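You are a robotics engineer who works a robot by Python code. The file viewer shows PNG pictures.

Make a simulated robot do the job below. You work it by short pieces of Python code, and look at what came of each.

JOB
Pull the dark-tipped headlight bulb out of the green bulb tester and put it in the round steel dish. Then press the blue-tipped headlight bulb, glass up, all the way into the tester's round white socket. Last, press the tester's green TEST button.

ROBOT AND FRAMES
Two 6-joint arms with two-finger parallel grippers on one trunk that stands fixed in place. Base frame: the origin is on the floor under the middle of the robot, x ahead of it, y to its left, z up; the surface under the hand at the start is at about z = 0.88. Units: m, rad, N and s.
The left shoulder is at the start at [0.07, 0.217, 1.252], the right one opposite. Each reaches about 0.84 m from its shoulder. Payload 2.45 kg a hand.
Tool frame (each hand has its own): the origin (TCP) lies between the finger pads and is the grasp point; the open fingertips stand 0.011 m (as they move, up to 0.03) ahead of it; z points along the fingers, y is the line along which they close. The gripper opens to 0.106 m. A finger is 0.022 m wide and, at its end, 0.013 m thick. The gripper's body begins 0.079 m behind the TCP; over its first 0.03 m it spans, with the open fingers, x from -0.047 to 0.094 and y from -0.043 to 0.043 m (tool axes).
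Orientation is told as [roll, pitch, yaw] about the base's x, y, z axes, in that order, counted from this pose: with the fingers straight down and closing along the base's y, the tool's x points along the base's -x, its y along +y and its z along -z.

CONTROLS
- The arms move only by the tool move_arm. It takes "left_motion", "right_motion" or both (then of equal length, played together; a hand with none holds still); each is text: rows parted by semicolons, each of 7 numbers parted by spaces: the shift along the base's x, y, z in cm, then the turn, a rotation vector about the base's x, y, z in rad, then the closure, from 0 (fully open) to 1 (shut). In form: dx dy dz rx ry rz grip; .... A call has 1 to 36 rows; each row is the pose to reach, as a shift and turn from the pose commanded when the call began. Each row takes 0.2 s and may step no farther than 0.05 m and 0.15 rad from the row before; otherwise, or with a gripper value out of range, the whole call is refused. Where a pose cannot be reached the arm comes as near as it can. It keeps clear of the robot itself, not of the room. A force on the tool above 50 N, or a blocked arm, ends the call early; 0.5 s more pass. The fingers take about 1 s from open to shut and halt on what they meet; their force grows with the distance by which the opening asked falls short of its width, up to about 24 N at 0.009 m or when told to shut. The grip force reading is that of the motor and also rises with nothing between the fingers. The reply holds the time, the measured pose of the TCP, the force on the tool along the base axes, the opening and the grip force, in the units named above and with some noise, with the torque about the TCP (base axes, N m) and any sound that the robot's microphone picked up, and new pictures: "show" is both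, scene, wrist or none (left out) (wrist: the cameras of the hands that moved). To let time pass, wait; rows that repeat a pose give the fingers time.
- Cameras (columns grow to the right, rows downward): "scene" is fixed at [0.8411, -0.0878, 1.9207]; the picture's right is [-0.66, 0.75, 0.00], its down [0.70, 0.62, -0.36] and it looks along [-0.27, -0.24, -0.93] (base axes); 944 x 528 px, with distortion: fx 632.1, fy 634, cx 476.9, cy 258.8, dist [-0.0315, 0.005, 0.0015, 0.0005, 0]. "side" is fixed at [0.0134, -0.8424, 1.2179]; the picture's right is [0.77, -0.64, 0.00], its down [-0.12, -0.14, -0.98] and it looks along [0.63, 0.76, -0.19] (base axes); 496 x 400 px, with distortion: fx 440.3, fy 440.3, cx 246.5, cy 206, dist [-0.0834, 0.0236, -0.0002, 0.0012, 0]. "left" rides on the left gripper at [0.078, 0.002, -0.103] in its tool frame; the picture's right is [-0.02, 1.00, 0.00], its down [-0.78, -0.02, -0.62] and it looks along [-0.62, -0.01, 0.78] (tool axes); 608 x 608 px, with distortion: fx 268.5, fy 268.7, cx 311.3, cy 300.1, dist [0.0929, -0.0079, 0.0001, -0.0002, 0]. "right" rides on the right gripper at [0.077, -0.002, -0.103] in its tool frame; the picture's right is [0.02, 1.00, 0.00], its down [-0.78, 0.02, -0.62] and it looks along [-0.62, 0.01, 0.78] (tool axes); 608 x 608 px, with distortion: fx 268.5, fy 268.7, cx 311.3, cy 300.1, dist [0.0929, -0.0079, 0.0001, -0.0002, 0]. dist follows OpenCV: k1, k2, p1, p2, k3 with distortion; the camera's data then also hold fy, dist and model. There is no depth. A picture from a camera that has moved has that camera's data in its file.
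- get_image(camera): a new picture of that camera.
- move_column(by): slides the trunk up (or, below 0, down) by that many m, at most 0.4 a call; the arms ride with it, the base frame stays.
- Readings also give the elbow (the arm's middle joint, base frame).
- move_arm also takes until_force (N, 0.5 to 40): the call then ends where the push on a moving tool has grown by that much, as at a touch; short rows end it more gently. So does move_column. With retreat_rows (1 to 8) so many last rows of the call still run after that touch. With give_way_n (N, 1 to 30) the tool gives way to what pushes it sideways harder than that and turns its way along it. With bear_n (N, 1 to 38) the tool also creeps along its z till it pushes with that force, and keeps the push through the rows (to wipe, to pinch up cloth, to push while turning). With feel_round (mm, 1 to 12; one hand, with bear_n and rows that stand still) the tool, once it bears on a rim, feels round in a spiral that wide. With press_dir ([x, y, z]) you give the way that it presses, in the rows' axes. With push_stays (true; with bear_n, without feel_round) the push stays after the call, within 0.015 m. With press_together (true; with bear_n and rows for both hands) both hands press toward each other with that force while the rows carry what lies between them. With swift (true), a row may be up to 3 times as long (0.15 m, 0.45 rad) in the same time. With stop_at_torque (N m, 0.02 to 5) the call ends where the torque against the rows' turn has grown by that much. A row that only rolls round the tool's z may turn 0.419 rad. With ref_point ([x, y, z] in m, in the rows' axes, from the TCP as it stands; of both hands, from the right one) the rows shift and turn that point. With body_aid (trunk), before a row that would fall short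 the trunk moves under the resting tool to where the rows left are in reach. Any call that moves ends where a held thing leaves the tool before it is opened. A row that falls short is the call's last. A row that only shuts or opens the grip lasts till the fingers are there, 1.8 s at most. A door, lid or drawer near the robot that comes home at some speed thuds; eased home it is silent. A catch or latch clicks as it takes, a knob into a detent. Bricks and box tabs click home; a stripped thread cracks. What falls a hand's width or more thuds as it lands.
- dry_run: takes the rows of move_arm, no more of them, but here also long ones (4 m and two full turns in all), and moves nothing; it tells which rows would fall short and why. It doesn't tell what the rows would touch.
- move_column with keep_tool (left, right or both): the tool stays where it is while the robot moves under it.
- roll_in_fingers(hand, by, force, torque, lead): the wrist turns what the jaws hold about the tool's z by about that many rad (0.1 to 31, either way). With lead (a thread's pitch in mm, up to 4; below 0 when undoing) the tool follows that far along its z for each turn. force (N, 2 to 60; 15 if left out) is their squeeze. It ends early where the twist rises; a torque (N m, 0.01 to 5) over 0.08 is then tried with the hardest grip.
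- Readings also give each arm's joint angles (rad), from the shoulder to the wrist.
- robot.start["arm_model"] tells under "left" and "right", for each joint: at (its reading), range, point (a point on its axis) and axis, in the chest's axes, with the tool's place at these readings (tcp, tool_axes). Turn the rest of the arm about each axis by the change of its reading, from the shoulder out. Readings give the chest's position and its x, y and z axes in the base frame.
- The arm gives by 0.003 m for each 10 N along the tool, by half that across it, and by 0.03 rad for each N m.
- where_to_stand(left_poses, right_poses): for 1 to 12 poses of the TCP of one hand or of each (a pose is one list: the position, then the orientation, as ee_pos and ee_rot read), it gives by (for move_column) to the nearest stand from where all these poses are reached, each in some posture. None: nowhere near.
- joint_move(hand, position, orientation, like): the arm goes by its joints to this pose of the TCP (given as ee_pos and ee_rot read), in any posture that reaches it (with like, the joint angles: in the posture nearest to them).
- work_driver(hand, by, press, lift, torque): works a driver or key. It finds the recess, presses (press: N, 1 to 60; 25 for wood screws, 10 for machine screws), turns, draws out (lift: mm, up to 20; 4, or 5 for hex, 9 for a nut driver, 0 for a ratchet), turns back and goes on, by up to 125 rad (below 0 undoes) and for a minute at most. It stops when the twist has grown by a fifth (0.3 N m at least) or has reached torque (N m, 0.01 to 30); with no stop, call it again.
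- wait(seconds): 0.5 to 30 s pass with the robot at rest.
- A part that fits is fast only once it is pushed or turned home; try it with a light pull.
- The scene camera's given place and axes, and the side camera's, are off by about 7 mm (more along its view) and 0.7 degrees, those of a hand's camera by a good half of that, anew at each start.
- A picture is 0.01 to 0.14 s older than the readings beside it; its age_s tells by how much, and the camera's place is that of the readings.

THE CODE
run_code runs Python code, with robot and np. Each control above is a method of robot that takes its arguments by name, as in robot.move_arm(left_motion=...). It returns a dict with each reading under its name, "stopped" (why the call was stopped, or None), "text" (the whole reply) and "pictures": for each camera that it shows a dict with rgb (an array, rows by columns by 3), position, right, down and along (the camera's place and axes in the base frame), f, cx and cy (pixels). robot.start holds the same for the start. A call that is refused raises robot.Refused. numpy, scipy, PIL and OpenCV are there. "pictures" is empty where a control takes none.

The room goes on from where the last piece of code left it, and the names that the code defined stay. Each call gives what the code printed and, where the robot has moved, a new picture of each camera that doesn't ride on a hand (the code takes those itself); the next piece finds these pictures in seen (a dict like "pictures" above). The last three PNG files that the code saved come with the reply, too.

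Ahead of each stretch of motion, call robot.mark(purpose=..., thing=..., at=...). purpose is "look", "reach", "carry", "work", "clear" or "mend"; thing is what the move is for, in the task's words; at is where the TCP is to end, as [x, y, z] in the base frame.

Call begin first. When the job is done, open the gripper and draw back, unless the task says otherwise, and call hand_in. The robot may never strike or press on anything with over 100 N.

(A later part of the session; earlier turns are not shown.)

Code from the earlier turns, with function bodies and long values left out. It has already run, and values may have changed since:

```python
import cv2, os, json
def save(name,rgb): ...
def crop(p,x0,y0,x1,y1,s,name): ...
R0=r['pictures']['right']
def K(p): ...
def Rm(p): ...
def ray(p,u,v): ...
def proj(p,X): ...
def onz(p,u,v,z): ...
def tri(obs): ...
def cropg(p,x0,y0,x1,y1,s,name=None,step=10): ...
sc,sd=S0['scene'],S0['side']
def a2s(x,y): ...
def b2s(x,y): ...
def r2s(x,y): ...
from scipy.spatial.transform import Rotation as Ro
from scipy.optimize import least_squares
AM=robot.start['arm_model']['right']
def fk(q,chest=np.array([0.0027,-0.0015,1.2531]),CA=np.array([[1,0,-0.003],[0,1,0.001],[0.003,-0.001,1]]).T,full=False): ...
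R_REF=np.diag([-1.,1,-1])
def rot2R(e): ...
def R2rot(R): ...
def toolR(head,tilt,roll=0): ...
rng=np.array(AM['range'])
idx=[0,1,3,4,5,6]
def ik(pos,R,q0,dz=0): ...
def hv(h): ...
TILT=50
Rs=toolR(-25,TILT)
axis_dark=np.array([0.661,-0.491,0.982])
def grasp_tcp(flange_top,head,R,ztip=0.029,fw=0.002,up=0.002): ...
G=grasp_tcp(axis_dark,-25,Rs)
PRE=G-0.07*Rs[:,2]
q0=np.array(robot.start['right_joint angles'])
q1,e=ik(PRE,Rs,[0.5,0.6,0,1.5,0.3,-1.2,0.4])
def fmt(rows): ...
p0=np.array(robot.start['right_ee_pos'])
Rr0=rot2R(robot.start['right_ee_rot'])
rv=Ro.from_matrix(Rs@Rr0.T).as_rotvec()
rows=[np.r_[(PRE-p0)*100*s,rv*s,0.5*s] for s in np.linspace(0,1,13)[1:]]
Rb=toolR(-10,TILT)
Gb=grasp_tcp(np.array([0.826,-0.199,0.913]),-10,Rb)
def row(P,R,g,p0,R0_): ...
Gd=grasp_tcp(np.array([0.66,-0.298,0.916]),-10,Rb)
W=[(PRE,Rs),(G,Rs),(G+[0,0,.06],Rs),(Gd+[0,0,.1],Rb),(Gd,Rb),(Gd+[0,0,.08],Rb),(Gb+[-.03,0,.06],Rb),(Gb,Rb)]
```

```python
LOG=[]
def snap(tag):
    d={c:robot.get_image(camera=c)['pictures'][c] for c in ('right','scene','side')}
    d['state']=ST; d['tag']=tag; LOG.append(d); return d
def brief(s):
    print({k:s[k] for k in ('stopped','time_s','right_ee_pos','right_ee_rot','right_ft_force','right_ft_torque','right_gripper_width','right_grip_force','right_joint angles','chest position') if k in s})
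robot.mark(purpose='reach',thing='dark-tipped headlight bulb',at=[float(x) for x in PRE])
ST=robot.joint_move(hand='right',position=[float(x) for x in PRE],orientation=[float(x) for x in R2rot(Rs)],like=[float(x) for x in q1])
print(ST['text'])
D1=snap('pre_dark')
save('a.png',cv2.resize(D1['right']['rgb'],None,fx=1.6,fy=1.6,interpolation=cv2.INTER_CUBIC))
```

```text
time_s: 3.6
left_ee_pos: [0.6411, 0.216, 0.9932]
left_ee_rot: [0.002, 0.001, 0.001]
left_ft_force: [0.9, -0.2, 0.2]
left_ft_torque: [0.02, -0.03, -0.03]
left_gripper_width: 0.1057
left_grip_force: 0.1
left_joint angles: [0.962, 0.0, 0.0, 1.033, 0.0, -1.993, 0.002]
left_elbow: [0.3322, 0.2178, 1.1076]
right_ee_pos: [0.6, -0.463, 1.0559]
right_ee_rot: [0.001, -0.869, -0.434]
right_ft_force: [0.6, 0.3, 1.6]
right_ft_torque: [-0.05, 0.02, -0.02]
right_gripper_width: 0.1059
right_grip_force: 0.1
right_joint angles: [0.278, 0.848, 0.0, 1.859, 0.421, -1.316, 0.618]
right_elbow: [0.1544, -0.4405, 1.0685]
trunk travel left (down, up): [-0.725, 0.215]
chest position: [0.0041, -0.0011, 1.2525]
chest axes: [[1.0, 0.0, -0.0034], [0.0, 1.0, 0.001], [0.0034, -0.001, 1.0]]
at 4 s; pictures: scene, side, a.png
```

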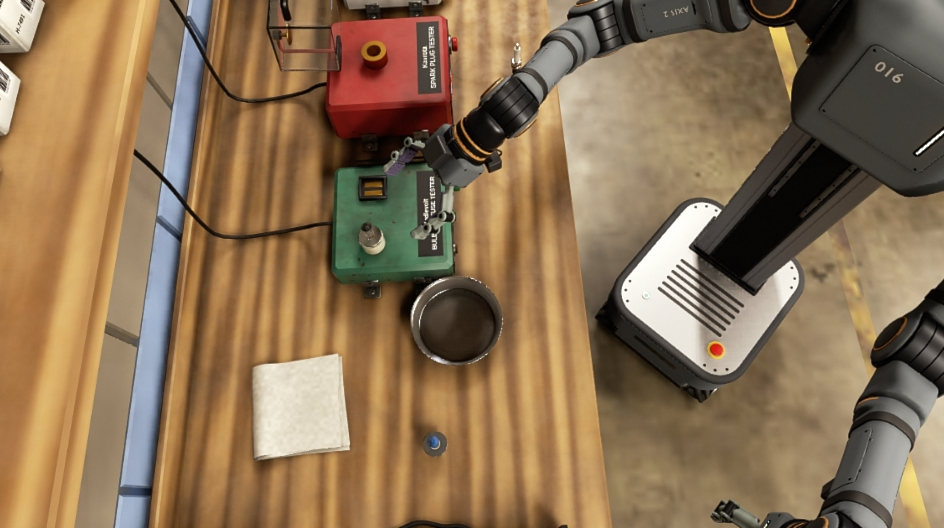

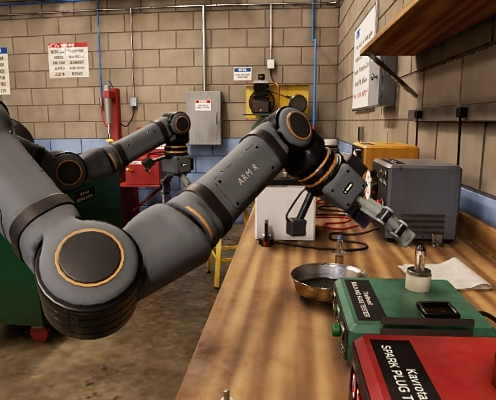

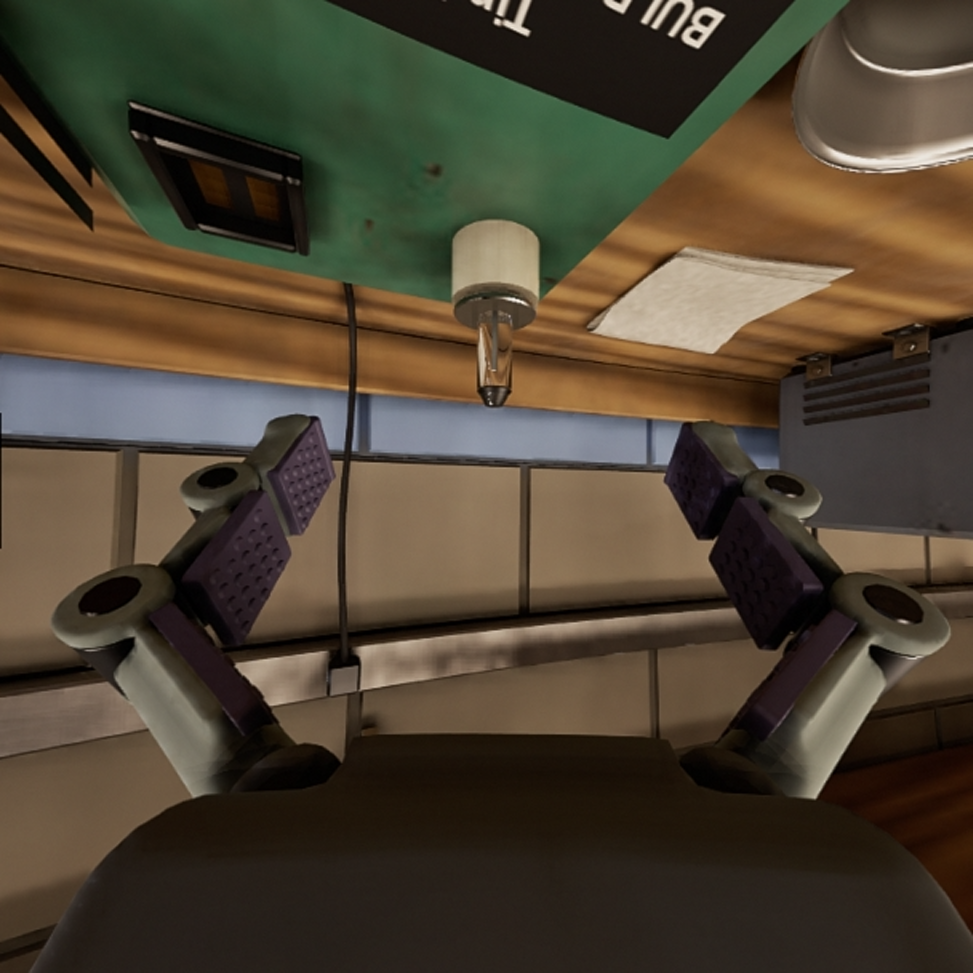

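```python
cropg(D1['right'],270,130,350,262,8,'a.png',5)
a=cropg(D1['right'],155,250,225,345,9,None,5);b=cropg(D1['right'],405,250,475,345,9,None,5)
save('b.png',np.hstack([a,b]))
cropg(D1['side'],270,130,450,300,6,'c.png',10)
CMD=[PRE.copy(),Rs.copy()]
print(robot.dry_run(right_motion=fmt([row(P,R,0,PRE,Rs) for P,R in W[1:]]))['text'])
print(proj(D1['right'],[[0.661,-0.491,0.982],[0.661,-0.491,1.022]]))
```

```text
every row is in reach
[[310.0946 197.2754]
 [309.2836 252.3302]]
at 4 s; pictures: scene, side, a.png, b.png, c.png
```

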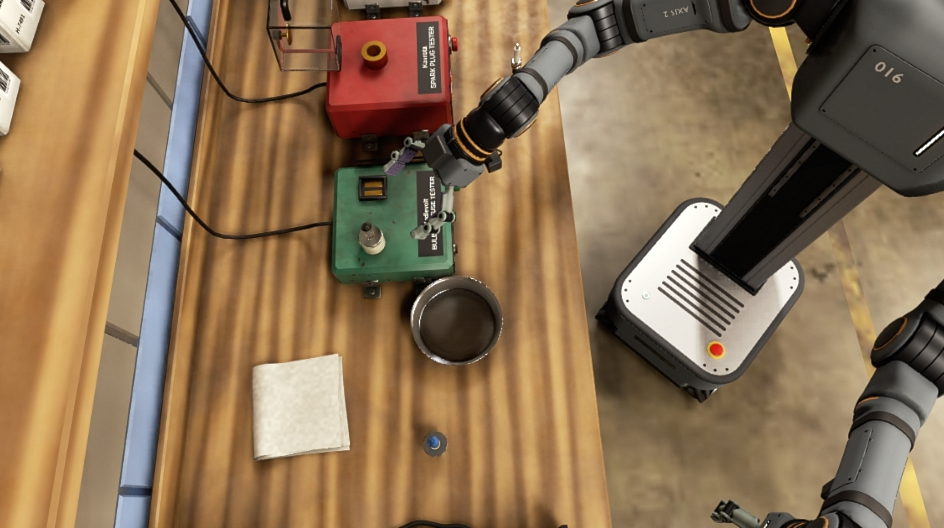

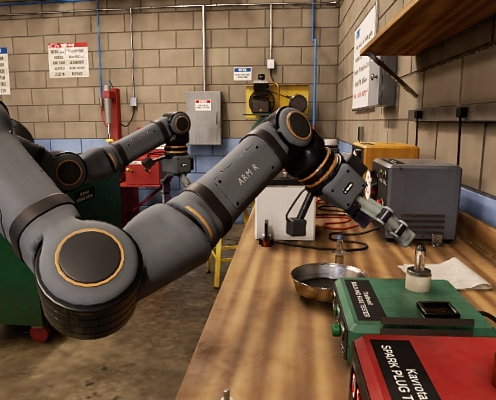

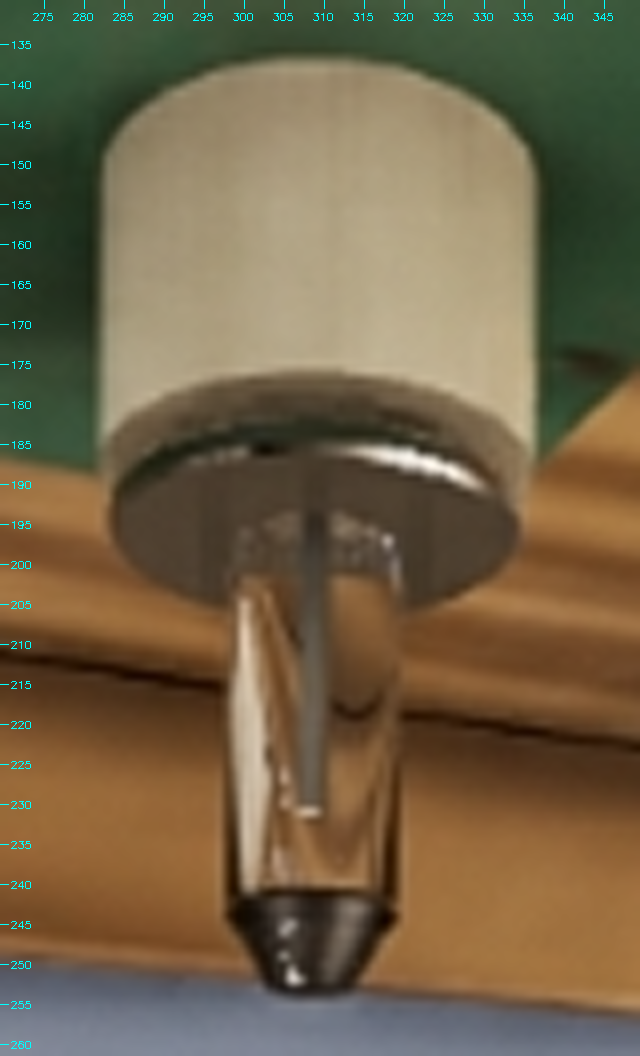

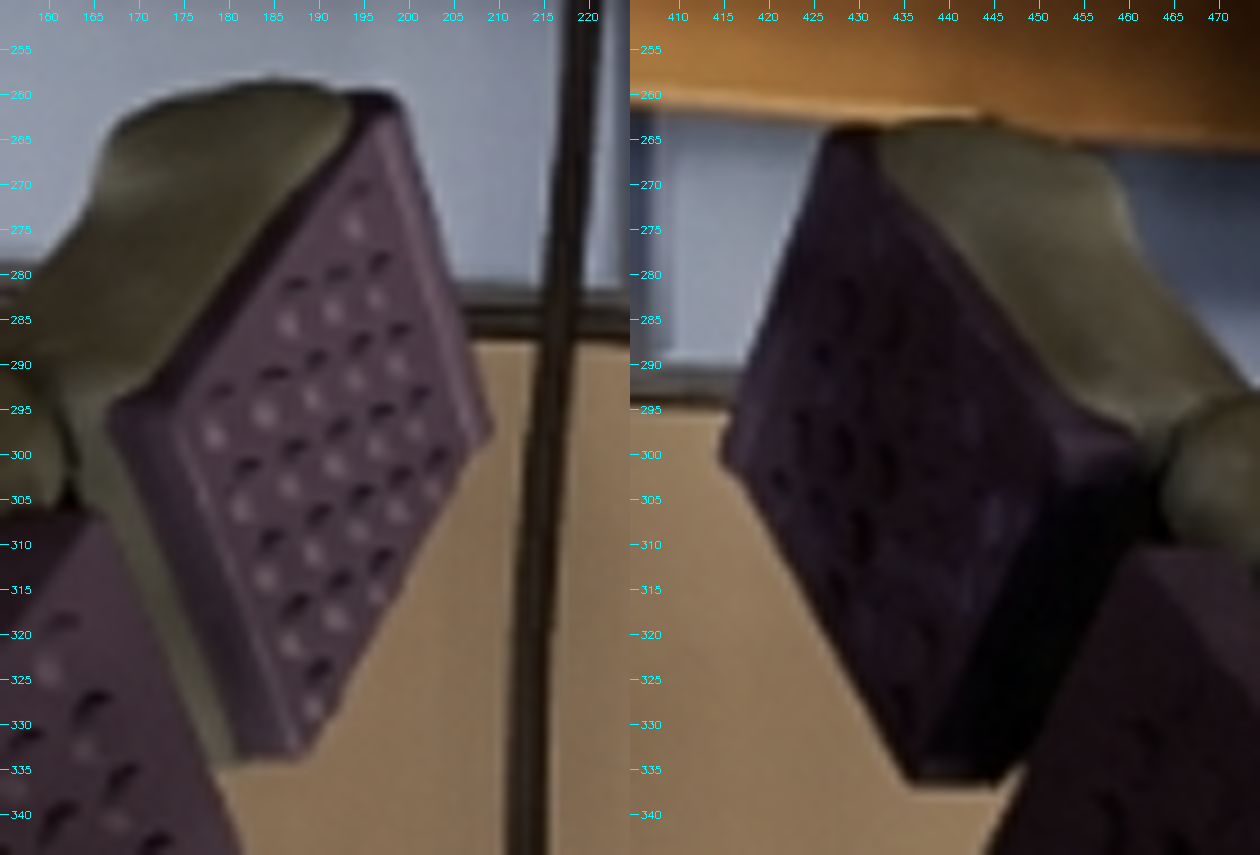

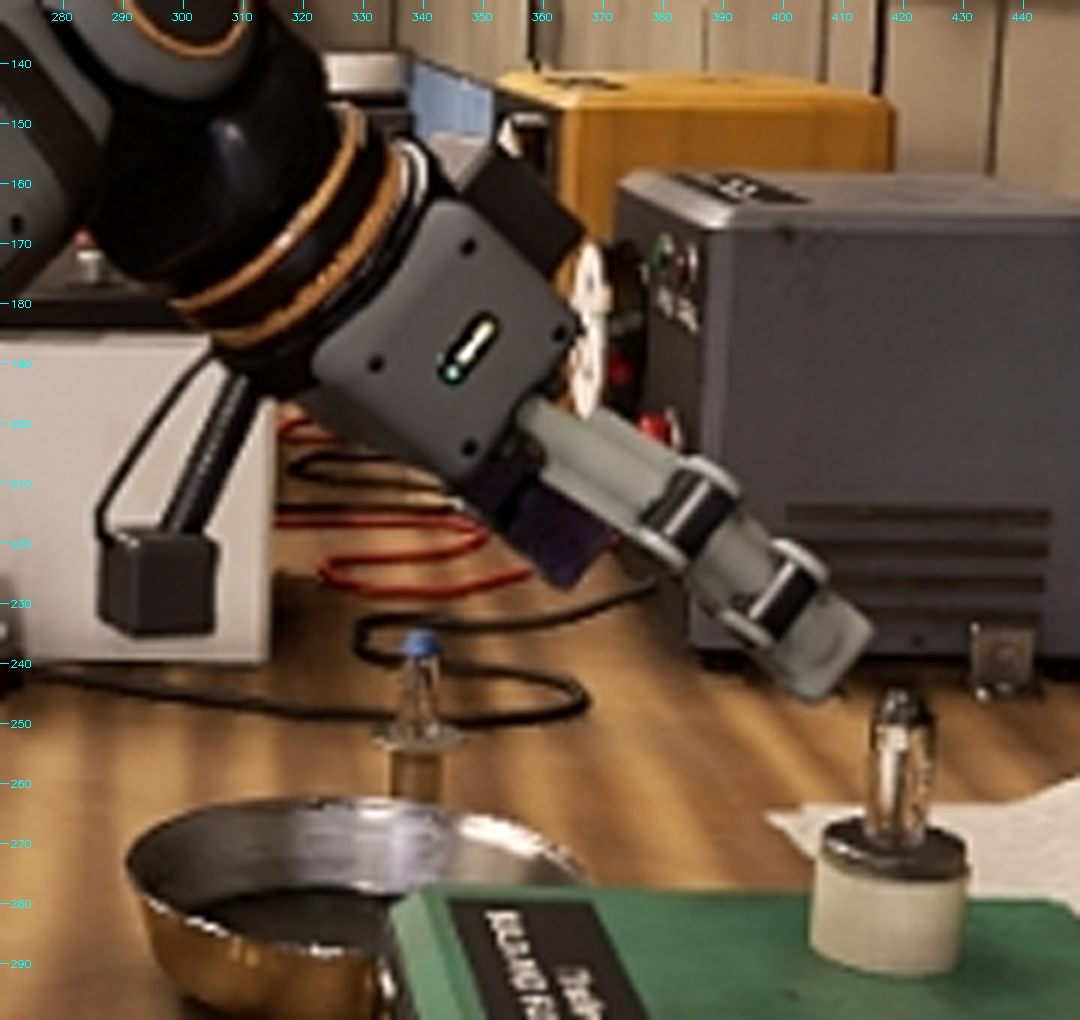

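```python
def toolpose(s): return np.array(s['right_ee_pos']),rot2R(s['right_ee_rot'])
p,Rt=toolpose(ST)
CAMP=Rt.T@(D1['right']['position']-p); CAMR=Rm(D1['right'])@Rt
print(CAMP,CAMR)
p_,Rt_=toolpose(robot.start);print(Rt_.T@(R0['position']-p_),Rm(R0)@Rt_)
CAMP=np.array([0.0770,-0.002,-0.103])*0+ (CAMP+Rt_.T@(R0['position']-p_))/2
def adj(p,c):
    q=dict(p);R=Rm(p);q['position']=np.array(p['position'])+R.T@c[:3]
    R2=Ro.from_rotvec(c[3:]).as_matrix()@R
    q['right'],q['down'],q['along']=R2;return q
TC=dict(D1['right']);TC['position']=CAMP;TC['right'],TC['down'],TC['along']=CAMR
print(proj(TC,[[.011,-.053,.011],[-.011,-.053,.011],[.011,.053,.011],[-.011,.053,.011]]))
H1=D1['right']
def h2(x,y): return (x+.5)/1.6-.5,(y+.5)/1.6-.5
cropg(H1,380,50,560,230,5,'a.png',10)
cropg(H1,60,50,300,170,5,'b.png',10)
cropg(sc,240,160,400,470,4,'c.png',10)
```

```text
[ 0.0771 -0.0003 -0.103 ] [[ 0.0206  0.9998 -0.0002]
 [-0.7849  0.0161 -0.6195]
 [-0.6193  0.0129  0.785 ]]
[ 0.0753 -0.0004 -0.1029] [[ 0.0208  0.9998 -0.001 ]
 [-0.7843  0.0157 -0.6202]
 [-0.6201  0.0137  0.7844]]
[[196.9799 257.1981]
 [207.5157 294.414 ]
 [419.9854 261.3067]
 [408.4144 297.6947]]
at 4 s; pictures: a.png, b.png, c.png
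```

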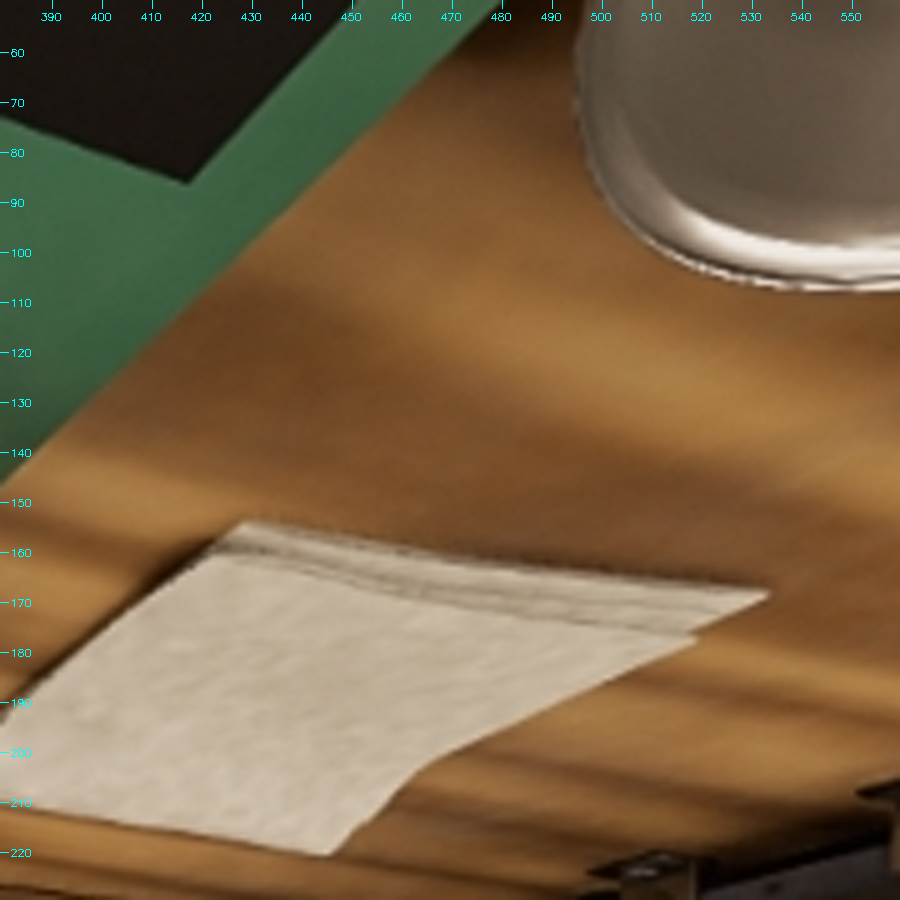

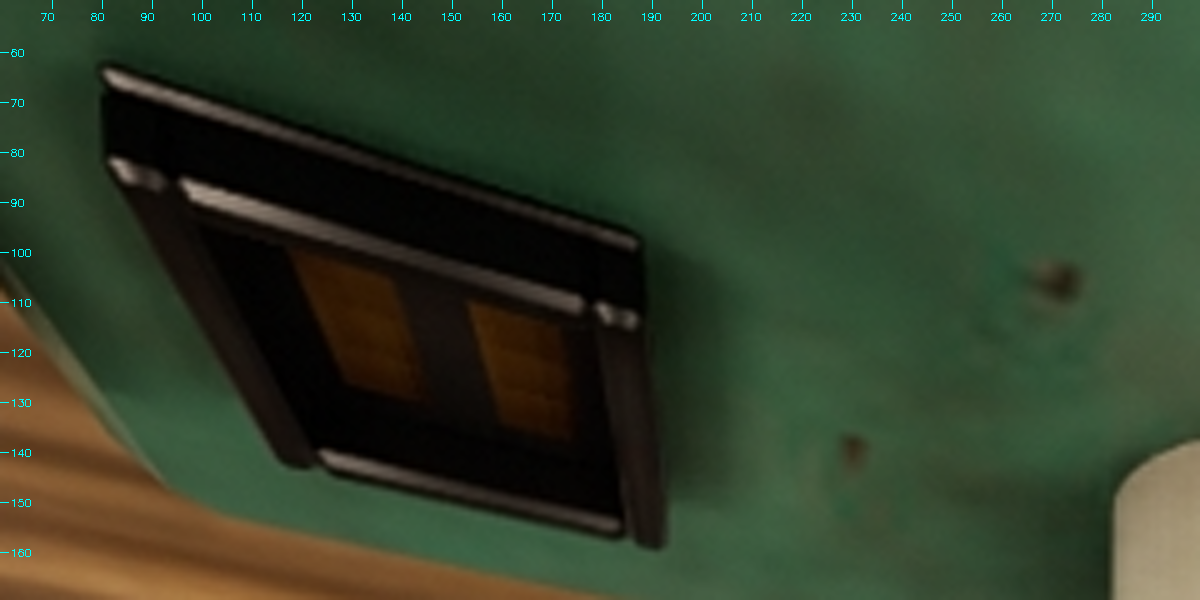

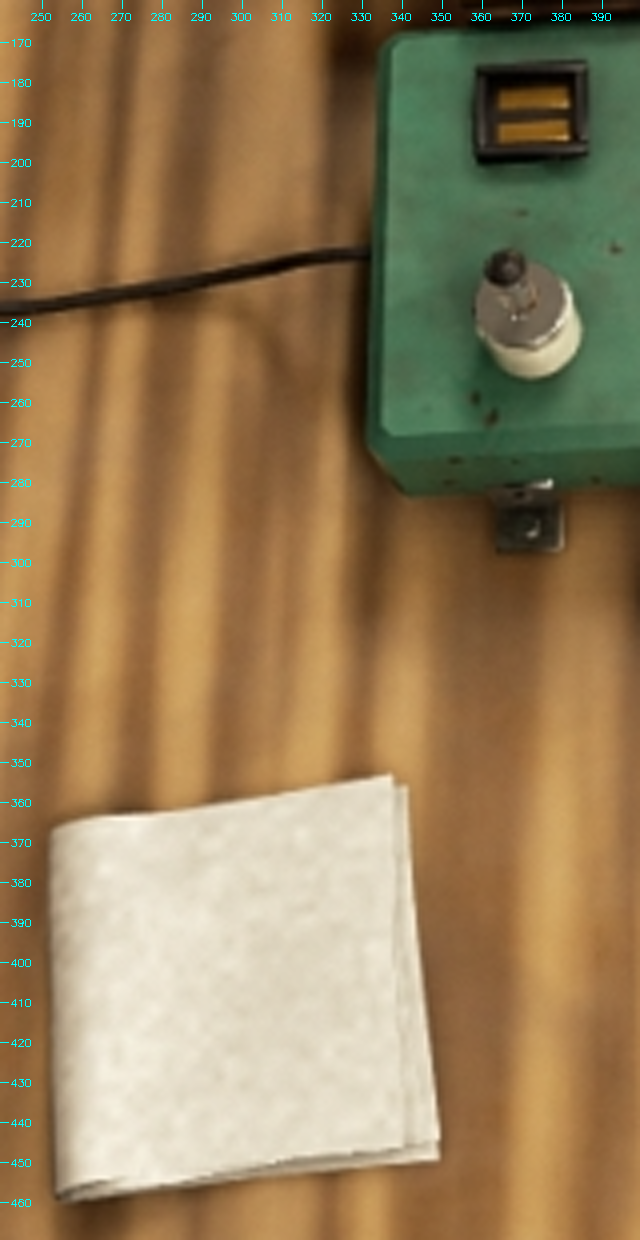

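```python
TC['position']=np.array([0.077,-0.001,-0.103])
SHOT={'h0':toolpose(robot.start),'h1':toolpose(ST)}
def handcam(pose,c):
    t=adj(TC,c);q=dict(t);p,Rt=pose
    q['position']=p+Rt@t['position'];q['right'],q['down'],q['along']=Rm(t)@Rt.T;return q
OBS={
'darktip':[('sc',365.8,226.4),('sd',420.2,247.5),('h0',250.5,345.3),('h1',308.2,247.5)],
'darkflange':[('sc',370,235.3),('sd',418.7,269.8),('h0',253.5,331.3),('h1',308.8,196.8)],
'bluetip':[('sc',433.4,441.2),('sd',339.8,236.8),('h0',387.5,372.3)],
'blueflange':[('sc',434.8,443.4),('sd',339.3,251.8),('h0',384,360.5)],
'button':[('sc',*a2s(636,184)),('sd',*b2s(267,601)),('h0',*r2s(358,142))],
'lab1':[('sc',*a2s(559,121)),('sd',*b2s(391,551)),('h0',*r2s(240,196))],
'lab2':[('sc',*a2s(573,461)),('sd',*b2s(324,350)),('h0',*r2s(594,487))],
'lab3':[('sc',*a2s(474,467)),('sd',*b2s(443,351)),('h0',*r2s(521,545)),('h1',417.5,86.5)],
'lab4':[('sc',*a2s(467,126)),('h0',*r2s(165,272))],
'nap1':[('sc',349.3,449.3),('h0',*r2s(752,873)),('h1',533.8,168.3)],
'nap2':[('sc',341.3,355.7),('h0',*r2s(538,755)),('h1',428.3,153.8)],
'spot1':[('sc',393.4,221.9),('h0',*r2s(315,504)),('h1',271,105.7)],
'spot2':[('sc',370,212.7),('h0',*r2s(209,533)),('h1',230.2,139.2)],
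'spot3':[('sc',358.3,259),('h1',343.5,174.5)],
}
PADS=[([.011,-.053,.011],198.5,260.3),([-.011,-.053,.011],209.3,297.8),([.011,.053,.011],426.3,263.8),([-.011,.053,.011],414.6,300.7)]
SAMEZ=[['lab1','lab2','lab3','lab4','spot1','spot2','spot3']]
VERT=[('darktip','darkflange'),('bluetip','blueflange')]
def BA(verbose=True):
    names=list(OBS);hs=list(SHOT)
    def unpack(x):
        C={'sc':adj(sc,x[0:6]),'sd':adj(sd,x[6:12])}
        for i,h in enumerate(hs):
            e=x[21+6*i:27+6*i];p,Rt=SHOT[h]
            C[h]=handcam((p+e[:3],Ro.from_rotvec(e[3:]).as_matrix()@Rt),x[12:18])
        X=dict(zip(names,x[21+6*len(hs):].reshape(-1,3)));return C,X
    def f(x):
        C,X=unpack(x);r=[]
        for n in names:
            for c,u,v in OBS[n]: r+=list((proj(C[c],X[n])[0]-[u,v])/0.6)
        t=adj(TC,x[12:18])
        for P,u,v in PADS: r+=list((proj(t,np.array(P)+[np.sign(P[0])*x[18],np.sign(P[1])*x[19],x[20]])[0]-[u,v])/0.6)
        r+=list(x[18:21]/[.0007,.0007,.001])
        r+=list(x[0:12]/([.005,.005,.009,.009,.009,.009]*2))+list(x[12:18]/[.003,.003,.004,.005,.005,.005])
        r+=list(x[21:21+6*len(hs)]/([.0005]*3+[.002]*3)*1 if len(hs)==1 else x[21:21+6*len(hs)]/np.tile([.0005]*3+[.002]*3,len(hs)))
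        for g in SAMEZ:
            z=np.array([X[n][2] for n in g]);r+=list((z-z.mean())/.0004)
        for a,b in VERT: r+=list((X[a]-X[b])[:2]/.0005)
        return np.array(r)
    x0=np.zeros(21+6*len(hs));C,_=unpack(np.r_[x0,np.zeros(3*len(names))])
    x0=np.r_[x0,np.concatenate([tri([(C[c],u,v) for c,u,v in OBS[n]])[0] for n in names])]
    s=least_squares(f,x0,loss='soft_l1',x_scale=0.001);C,X=unpack(s.x)
    cov=np.sqrt(np.diag(np.linalg.inv(s.jac.T@s.jac)))[21+6*len(hs):].reshape(-1,3)
    if verbose:
        print('cost',s.cost,'\nsc',s.x[:6],'\nsd',s.x[6:12],'\nhand',s.x[12:18],'pad',s.x[18:21])
        for n,cv in zip(names,cov): print(n,X[n],np.round(cv*1e3,1),[(c,tuple(np.round(proj(C[c],X[n])[0]-[u,v],1).tolist())) for c,u,v in OBS[n]])
    return C,X,s.x[12:18]
C,X,HC=BA()
print(adj(TC,HC)['position'])
```

```text
cost 23.138423032642372 
sc [-0.0026 -0.0007  0.0068 -0.0014  0.0116 -0.0018] 
sd [ 0.0018 -0.0002  0.0113  0.0063 -0.0011 -0.0003] 
hand [-0.0016 -0.0013  0.0016  0.0033 -0.0016 -0.0022] pad [ 0.0001  0.0006 -0.0003]
darktip [ 0.6637 -0.4951  1.0172] [2.3 1.2 1.1] [('sc', (0.1, -0.5)), ('sd', (0.1, 0.2)), ('h0', (-0.5, 1.2)), ('h1', (0.2, -0.2))]
darkflange [ 0.6637 -0.4952  0.98  ] [2.3 1.2 1.3] [('sc', (-0.1, -0.1)), ('sd', (-0.2, -0.1)), ('h0', (0.1, 0.1)), ('h1', (0.1, -0.1))]
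bluetip [ 0.8285 -0.2043  0.9461] [3.5 1.8 2.5] [('sc', (-0.2, -0.0)), ('sd', (0.1, 0.4)), ('h0', (0.2, 0.4))]
blueflange [ 0.8286 -0.2043  0.9103] [3.5 1.8 2.6] [('sc', (0.1, -0.1)), ('sd', (0.0, -0.0)), ('h0', (0.2, -0.1))]
button [ 0.4833 -0.47    0.9245] [2.  1.4 2. ] [('sc', (-0.5, -0.2)), ('sd', (0.2, -0.1)), ('h0', (0.8, -0.5))]
lab1 [ 0.4916 -0.5049  0.9496] [1.9 1.3 1.6] [('sc', (0.1, 0.1)), ('sd', (0.1, 0.2)), ('h0', (0.0, -0.0))]
lab2 [ 0.6035 -0.3936  0.9496] [2.3 1.2 1.6] [('sc', (-0.3, 0.1)), ('sd', (-0.1, -0.3)), ('h0', (-0.0, -0.3))]
lab3 [ 0.6329 -0.4215  0.9497] [2.3 0.9 1.6] [('sc', (-0.2, 0.5)), ('sd', (-0.1, -0.1)), ('h0', (-0.3, 0.2)), ('h1', (-0.1, -0.2))]
lab4 [ 0.5193 -0.5333  0.9495] [2.  1.5 1.6] [('sc', (0.2, -0.1)), ('h0', (-0.1, 0.2))]
nap1 [ 0.9252 -0.3023  0.881 ] [4.  1.8 2.3] [('sc', (-0.0, 0.0)), ('h0', (-0.1, -0.3)), ('h1', (0.0, 0.1))]
nap2 [ 0.8298 -0.4196  0.881 ] [3.4 1.5 2.2] [('sc', (-0.1, 0.0)), ('h0', (-0.1, -0.4)), ('h1', (0.1, 0.1))]
spot1 [ 0.6141 -0.4962  0.9495] [2.1 1.3 1.6] [('sc', (0.1, -0.3)), ('h0', (0.2, 0.0)), ('h1', (0.0, 0.1))]
spot2 [ 0.6287 -0.5375  0.9496] [2.2 1.7 1.6] [('sc', (0.0, -0.0)), ('h0', (-0.1, 0.0)), ('h1', (0.0, -0.0))]
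spot3 [ 0.7017 -0.4813  0.9495] [3.5 1.6 1.6] [('sc', (4.2, 4.8)), ('h1', (-0.5, 0.3))]
[ 0.077  -0.0026 -0.101 ]
at 4 s; pictures: none, as the robot has not moved
```

```python
OBS['spot3']=[('sc',362.4,263.6),('h1',343.5,174.5)]
C,X,HC=BA(False);print(X['darkflange'],X['spot3'],proj(C['sc'],X['spot3']))
from scipy.spatial.transform import Slerp
from scipy.interpolate import PchipInterpolator
GRIP=0.0
def plan(wps,speed=0.03,rspeed=0.1,minrows=2,ease=True,hold=0):
    # wps: list of (pos,R,grip); smooth path from the commanded pose
    P=np.array([CMD[0]]+[w[0] for w in wps]);RV=np.array([np.zeros(3)]+[Ro.from_matrix(w[1]@CMD[1].T).as_rotvec() for w in wps]);g=np.array([GRIP]+[w[2] for w in wps])
    d=np.maximum(np.maximum(np.linalg.norm(np.diff(P,axis=0),axis=1)/speed,np.linalg.norm(np.diff(RV,axis=0),axis=1)/rspeed),1e-3)
    t=np.r_[0,np.cumsum(d)];n=max(minrows,int(np.ceil(t[-1]*(1.15 if ease else 1))))
    u=np.linspace(0,1,n+1)[1:]
    if ease: u=0.5*u+0.5*(3*u**2-2*u**3)
    Y=PchipInterpolator(t,np.c_[(P-CMD[0])*100,RV,g])(u*t[-1]);Y[:,6]=np.clip(Y[:,6],0,1)
    return list(Y)+[Y[-1]]*hold
def go(wps,speed=0.03,rspeed=0.1,minrows=2,ease=True,hold=0,**kw):
    global ST,CMD,GRIP
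    rows=plan(wps,speed,rspeed,minrows,ease,hold)
    ST=robot.move_arm(right_motion=fmt(rows),**kw)
    GRIP=wps[-1][2]
    if ST['stopped']: CMD=list(toolpose(ST))
    else: CMD=[np.array(wps[-1][0],float),wps[-1][1]]
    brief(ST);return ST
def mark(purpose,thing,at): robot.mark(purpose=purpose,thing=thing,at=[round(float(x),4) for x in at])
def clos(w): return 1-w/0.106
G=grasp_tcp(X['darkflange'],-25,Rs);print(G)
mark('reach','dark-tipped headlight bulb',G)
go([(G,Rs,clos(0.04))],speed=0.018)
D2=snap('at_dark')
cropg(D2['right'],210,150,410,350,5,'a.png',10)
cropg(D2['side'],370,210,470,310,9,'b.png',10)
cropg(D2['scene'],330,180,430,280,9,'c.png',10)
```

```text
[ 0.6637 -0.4952  0.9801] [ 0.7015 -0.481   0.9496] [[362.7553 263.9076]]
[ 0.6518 -0.4897  1.0091]
{'stopped': None, 'time_s': 5.1, 'right_ee_pos': [0.6511, -0.4896, 1.0081], 'right_ee_rot': [-0.004, -0.872, -0.428], 'right_ft_force': [-0.1, -0.4, 0.1], 'right_ft_torque': [0.0, -0.04, -0.01], 'right_gripper_width': 0.0397, 'right_grip_force': 0.1, 'right_joint angles': [0.403, 0.66, 0.0, 1.56, 0.302, -1.159, 0.428], 'chest position': [0.0049, -0.0012, 1.2526]}
at 5 s; pictures: scene, side, a.png, b.png, c.png
```

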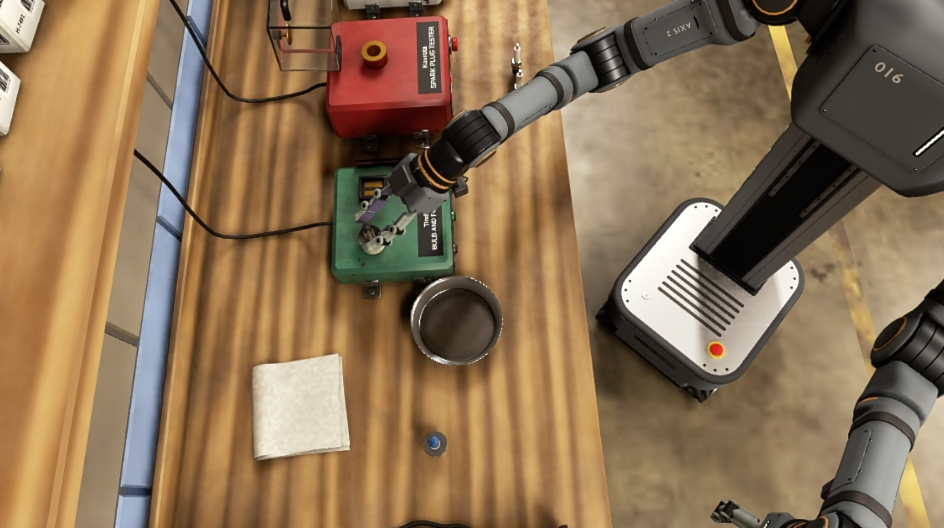

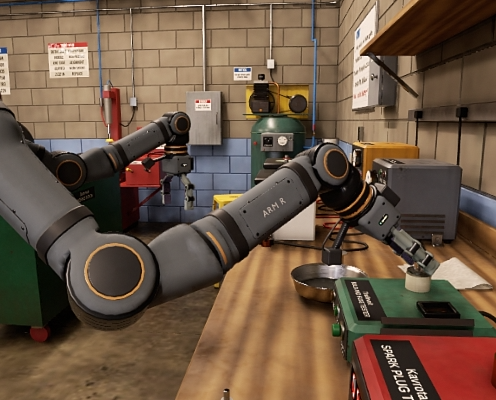

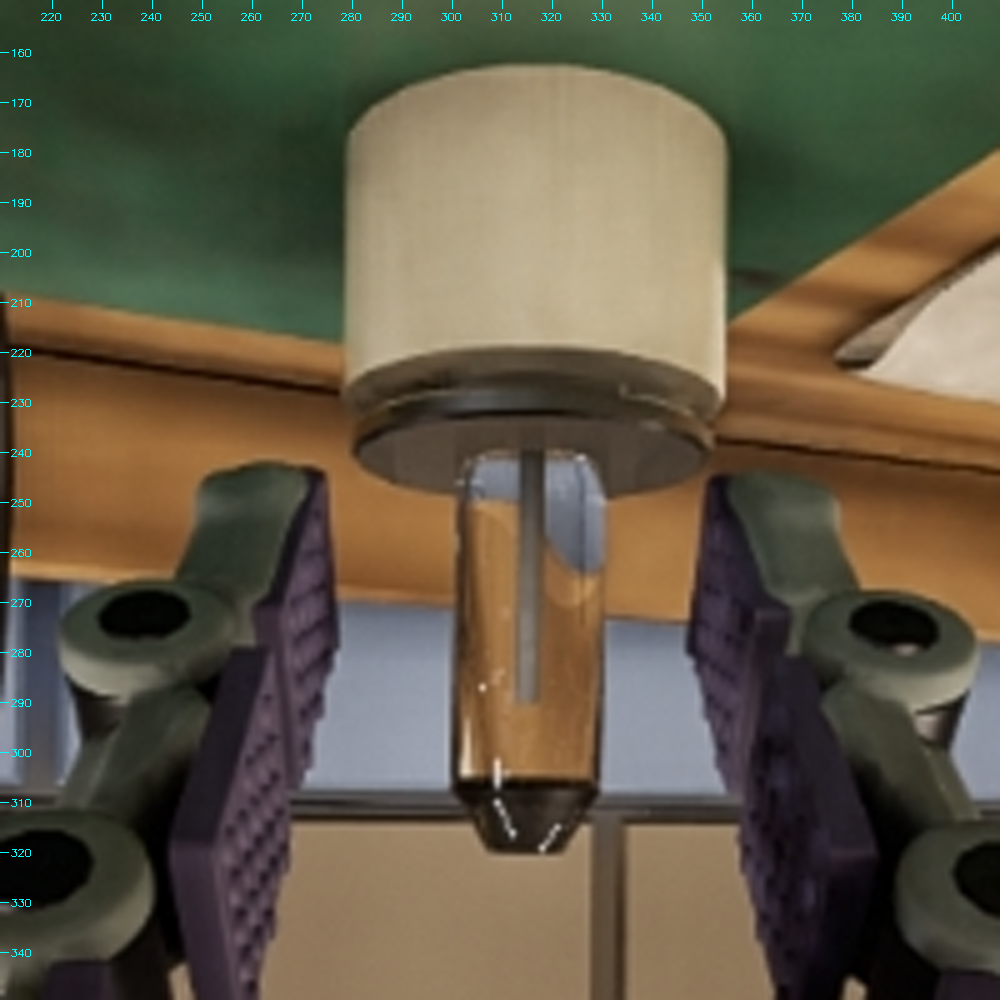

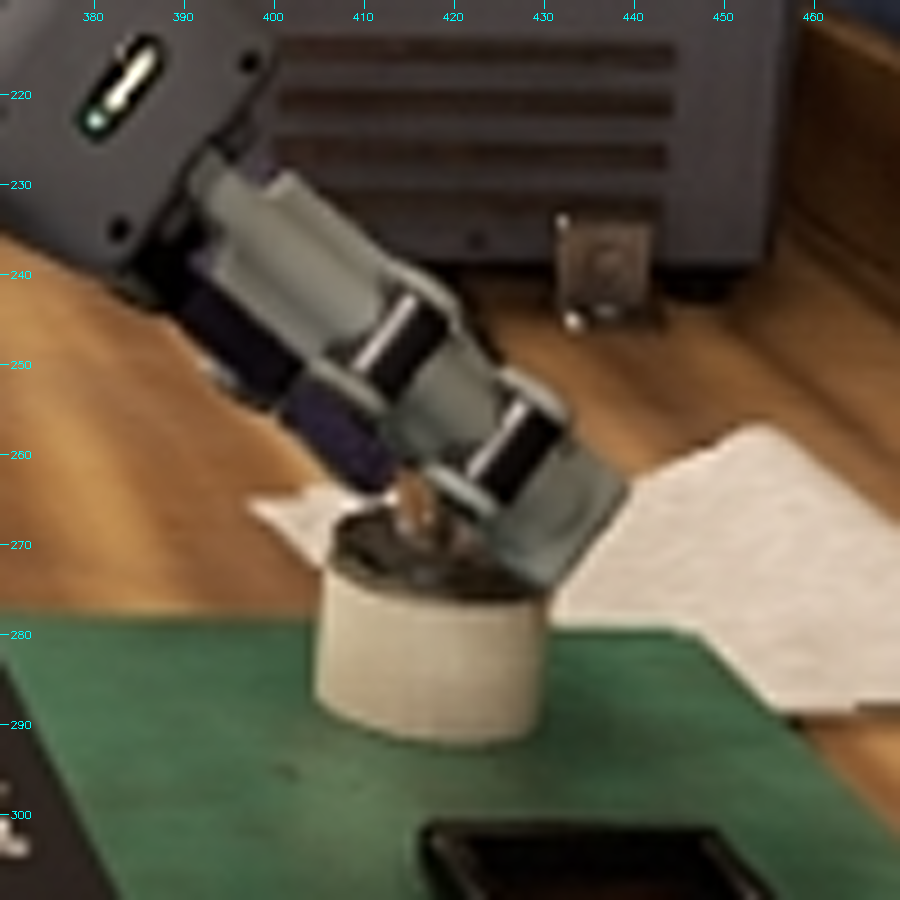

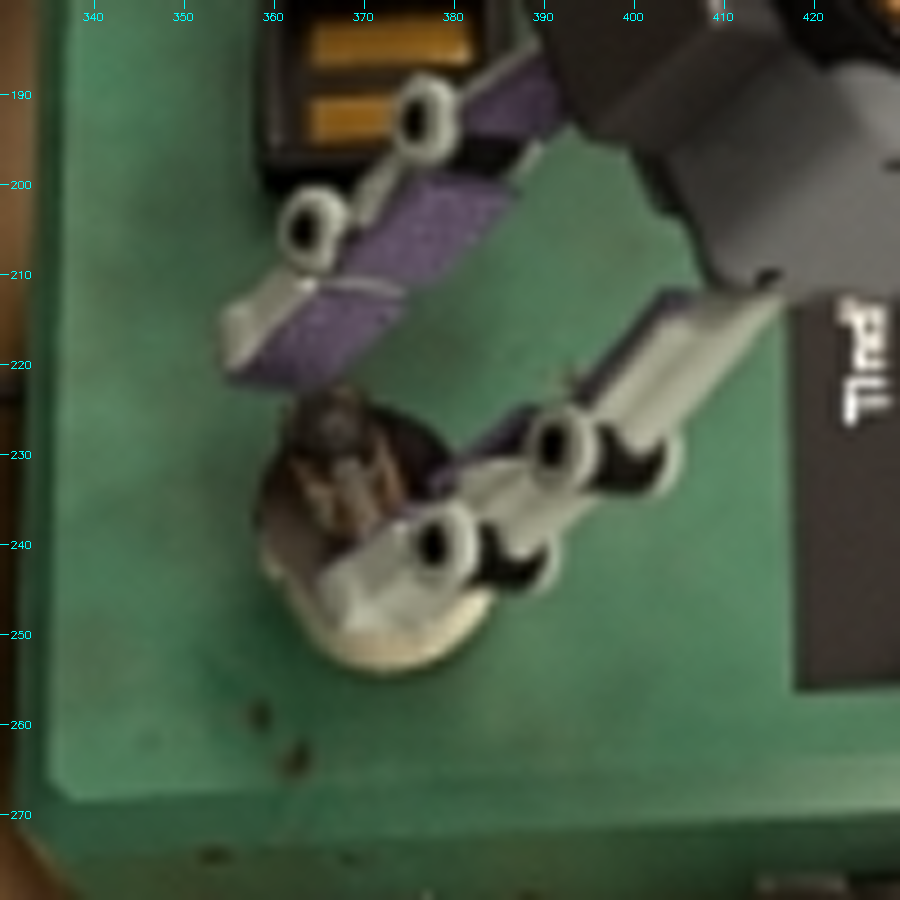

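```python
SHOT['h2']=toolpose(ST)
OBS['darkflange'].append(('h2',316.3,240.3));OBS['darktip'].append(('h2',314.6,312.5))
C,X,HC=BA()
TCc=adj(TC,HC)
for u,v,s in [(274.7,243.7,-1),(351.6,245,1),(277.5,277.5,-1),(347.2,279,1)]:
    o,d=ray(TCc,u,v);x=0.011 if v<260 else -0.011;print(o+d*(x-o[0])/d[0])
p,Rt=toolpose(ST);print('flange in tool',Rt.T@(X['darkflange']-p))
def circ(c,r,n=90,axis=None):
    a=np.linspace(0,2*np.pi,n);P=np.c_[r*np.cos(a),r*np.sin(a),0*a]
    if axis is not None: P=Ro.align_vectors([axis],[[0,0,1]])[0].apply(P)
    return np.array(c)+P
def overlay(rgb,cam,curves,x0,y0,x1,y1,s,name=None,step=10):
    im=cropg(rgb,x0,y0,x1,y1,s,None,step)
    for cv in curves:
        uv=(proj(cam,cv)-[x0,y0]+.5)*s
        for a in uv: cv2.circle(im,(int(round(a[0])),int(round(a[1]))),1,(255,0,255),-1)
    if name: save(name,im)
    return im
F=X['darkflange']
cur=[circ(F,.0185),circ(F-[0,0,.0305],.0195),circ(F-[0,0,.0045],.0195),circ(F+[0,0,.035],.0075)]
overlay(D2['right'],C['h2'],cur,260,150,370,330,6,'a.png')
overlay(D1['right'],C['h1'],cur,270,130,350,262,8,'b.png')
```

```text
cost 11.915873424531881 
sc [-0.0025 -0.0007  0.0063 -0.0013  0.0111 -0.0004] 
sd [ 0.002  -0.0001  0.011   0.0064 -0.     -0.0006] 
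hand [-0.0018 -0.0011  0.0015  0.002  -0.0031 -0.0023] pad [ 0.0001  0.0006 -0.0003]
darktip [ 0.6637 -0.4945  1.0169] [2.  1.1 0.8] [('sc', (0.1, -0.5)), ('sd', (0.1, 0.1)), ('h0', (-0.4, 1.3)), ('h1', (0.2, -0.1)), ('h2', (0.1, -0.1))]
darkflange [ 0.6638 -0.4945  0.9793] [2.1 1.1 1. ] [('sc', (-0.1, 0.1)), ('sd', (-0.3, 0.0)), ('h0', (0.2, 0.0)), ('h1', (0.3, -0.5)), ('h2', (-0.4, 0.3))]
bluetip [ 0.8282 -0.2033  0.9456] [3.3 1.7 2.3] [('sc', (-0.2, -0.0)), ('sd', (0.1, 0.4)), ('h0', (0.2, 0.3))]
blueflange [ 0.8283 -0.2034  0.9099] [3.3 1.7 2.3] [('sc', (0.1, -0.1)), ('sd', (0.0, -0.0)), ('h0', (0.2, -0.1))]
button [ 0.4831 -0.4696  0.9242] [1.9 1.3 1.8] [('sc', (-0.5, -0.2)), ('sd', (0.2, -0.1)), ('h0', (0.8, -0.5))]
lab1 [ 0.4914 -0.5045  0.9493] [1.8 1.2 1.3] [('sc', (0.1, 0.1)), ('sd', (0.1, 0.2)), ('h0', (0.0, -0.1))]
lab2 [ 0.6032 -0.393   0.9492] [2.1 1.2 1.3] [('sc', (-0.3, 0.1)), ('sd', (-0.1, -0.3)), ('h0', (-0.0, -0.3))]
lab3 [ 0.6327 -0.4209  0.9494] [2.1 0.9 1.3] [('sc', (-0.2, 0.5)), ('sd', (-0.1, -0.2)), ('h0', (-0.3, 0.2)), ('h1', (-0.1, -0.2))]
lab4 [ 0.5192 -0.5328  0.9491] [1.9 1.4 1.3] [('sc', (0.2, -0.0)), ('h0', (-0.1, 0.2))]
nap1 [ 0.925  -0.301   0.8803] [3.7 1.7 2. ] [('sc', (0.1, 0.1)), ('h0', (-0.0, -0.3)), ('h1', (-0.0, 0.1))]
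nap2 [ 0.8297 -0.4186  0.8804] [3.2 1.4 1.8] [('sc', (-0.0, 0.0)), ('h0', (-0.0, -0.4)), ('h1', (0.0, 0.1))]
spot1 [ 0.614  -0.4957  0.9491] [1.9 1.2 1.3] [('sc', (0.1, -0.3)), ('h0', (0.2, 0.0)), ('h1', (0.0, 0.1))]
spot2 [ 0.6286 -0.5369  0.9492] [2.  1.5 1.3] [('sc', (0.1, -0.0)), ('h0', (-0.1, 0.1)), ('h1', (0.0, -0.0))]
spot3 [ 0.7015 -0.4803  0.9491] [2.6 1.3 1.3] [('sc', (0.4, 0.3)), ('h1', (-0.2, 0.2))]
[ 0.011  -0.0203  0.0297]
[0.011  0.0206 0.0298]
[-0.011  -0.0202  0.0307]
[-0.011   0.0206  0.0302]
flange in tool [0.0133 0.0009 0.0289]
at 5 s; pictures: a.png, b.png
```

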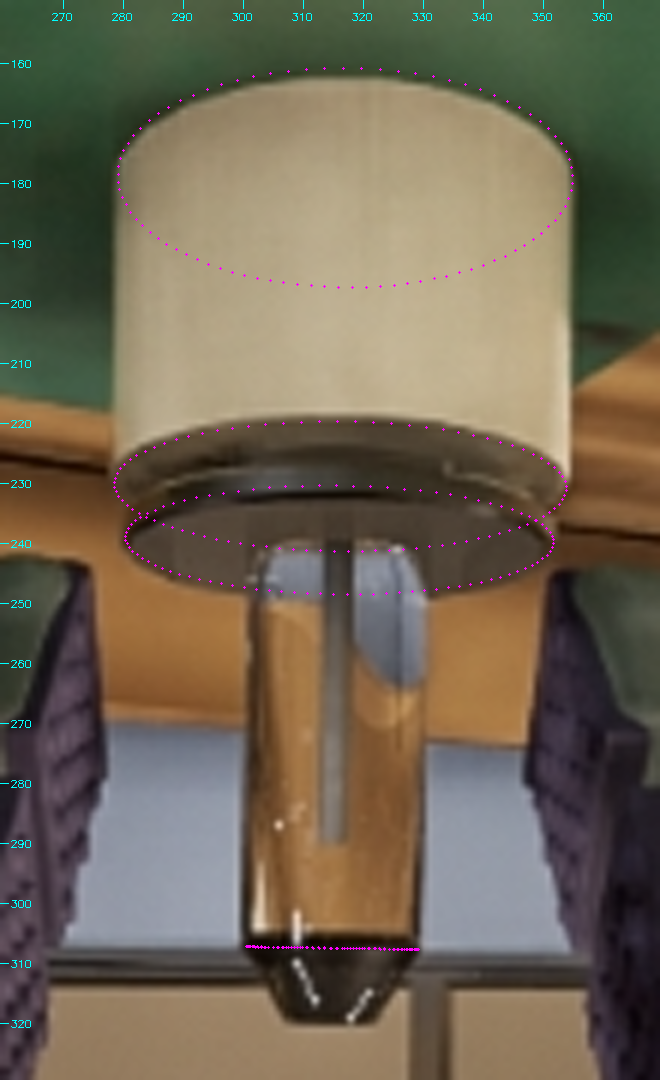

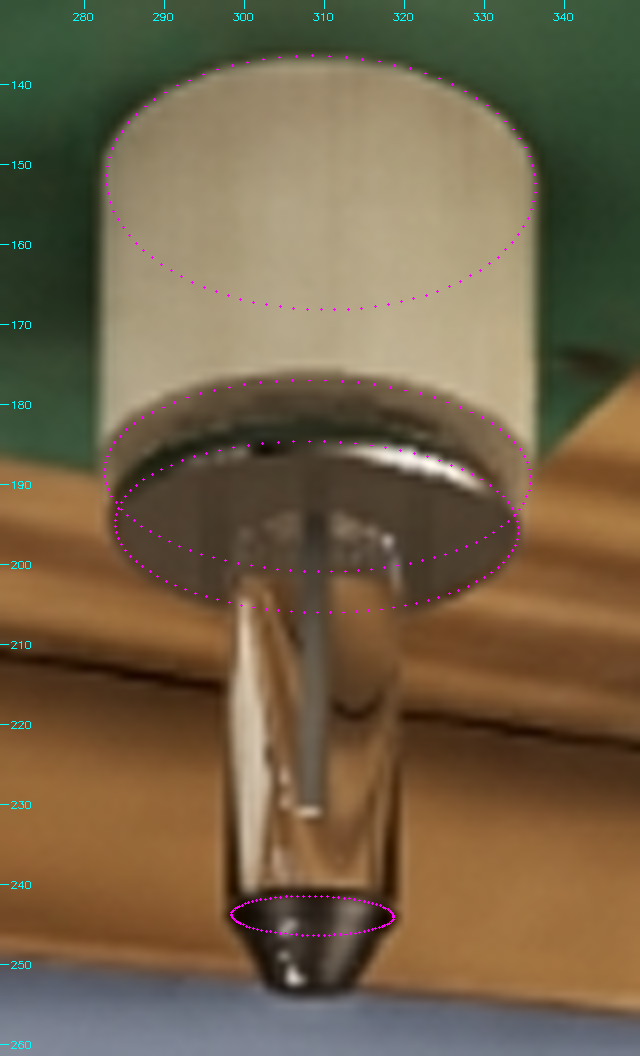

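```python
def rows_go(seq,**kw):
    global ST,CMD,GRIP
    rows=[row(P,R,g,CMD[0],CMD[1]) for P,R,g in seq]
    ST=robot.move_arm(right_motion=fmt(rows),**kw);GRIP=seq[-1][2]
    if ST['stopped']: CMD=list(toolpose(ST))
    else: CMD=[np.array(seq[-1][0],float),seq[-1][1]]
    brief(ST);return ST
G2=G+0.0012*Rs[:,1]+[0,0,0.0015]
GH=clos(0.007)
mark('reach','dark-tipped headlight bulb',G2)
rows_go([(G2,Rs,clos(0.034)),(G2,Rs,GH),(G2,Rs,GH)])
D3=snap('grip_dark')
cropg(D3['right'],230,150,400,350,5,'a.png',10)
```

```text
{'stopped': None, 'time_s': 6.3, 'right_ee_pos': [0.6525, -0.4887, 1.0096], 'right_ee_rot': [-0.001, -0.869, -0.435], 'right_ft_force': [-0.2, 0.0, 0.5], 'right_ft_torque': [0.03, 0.02, -0.01], 'right_gripper_width': 0.0159, 'right_grip_force': 21.2, 'right_joint angles': [0.412, 0.653, 0.0, 1.559, 0.297, -1.169, 0.428], 'chest position': [0.0046, -0.0011, 1.2526]}
at 6 s; pictures: scene, side, a.png
```

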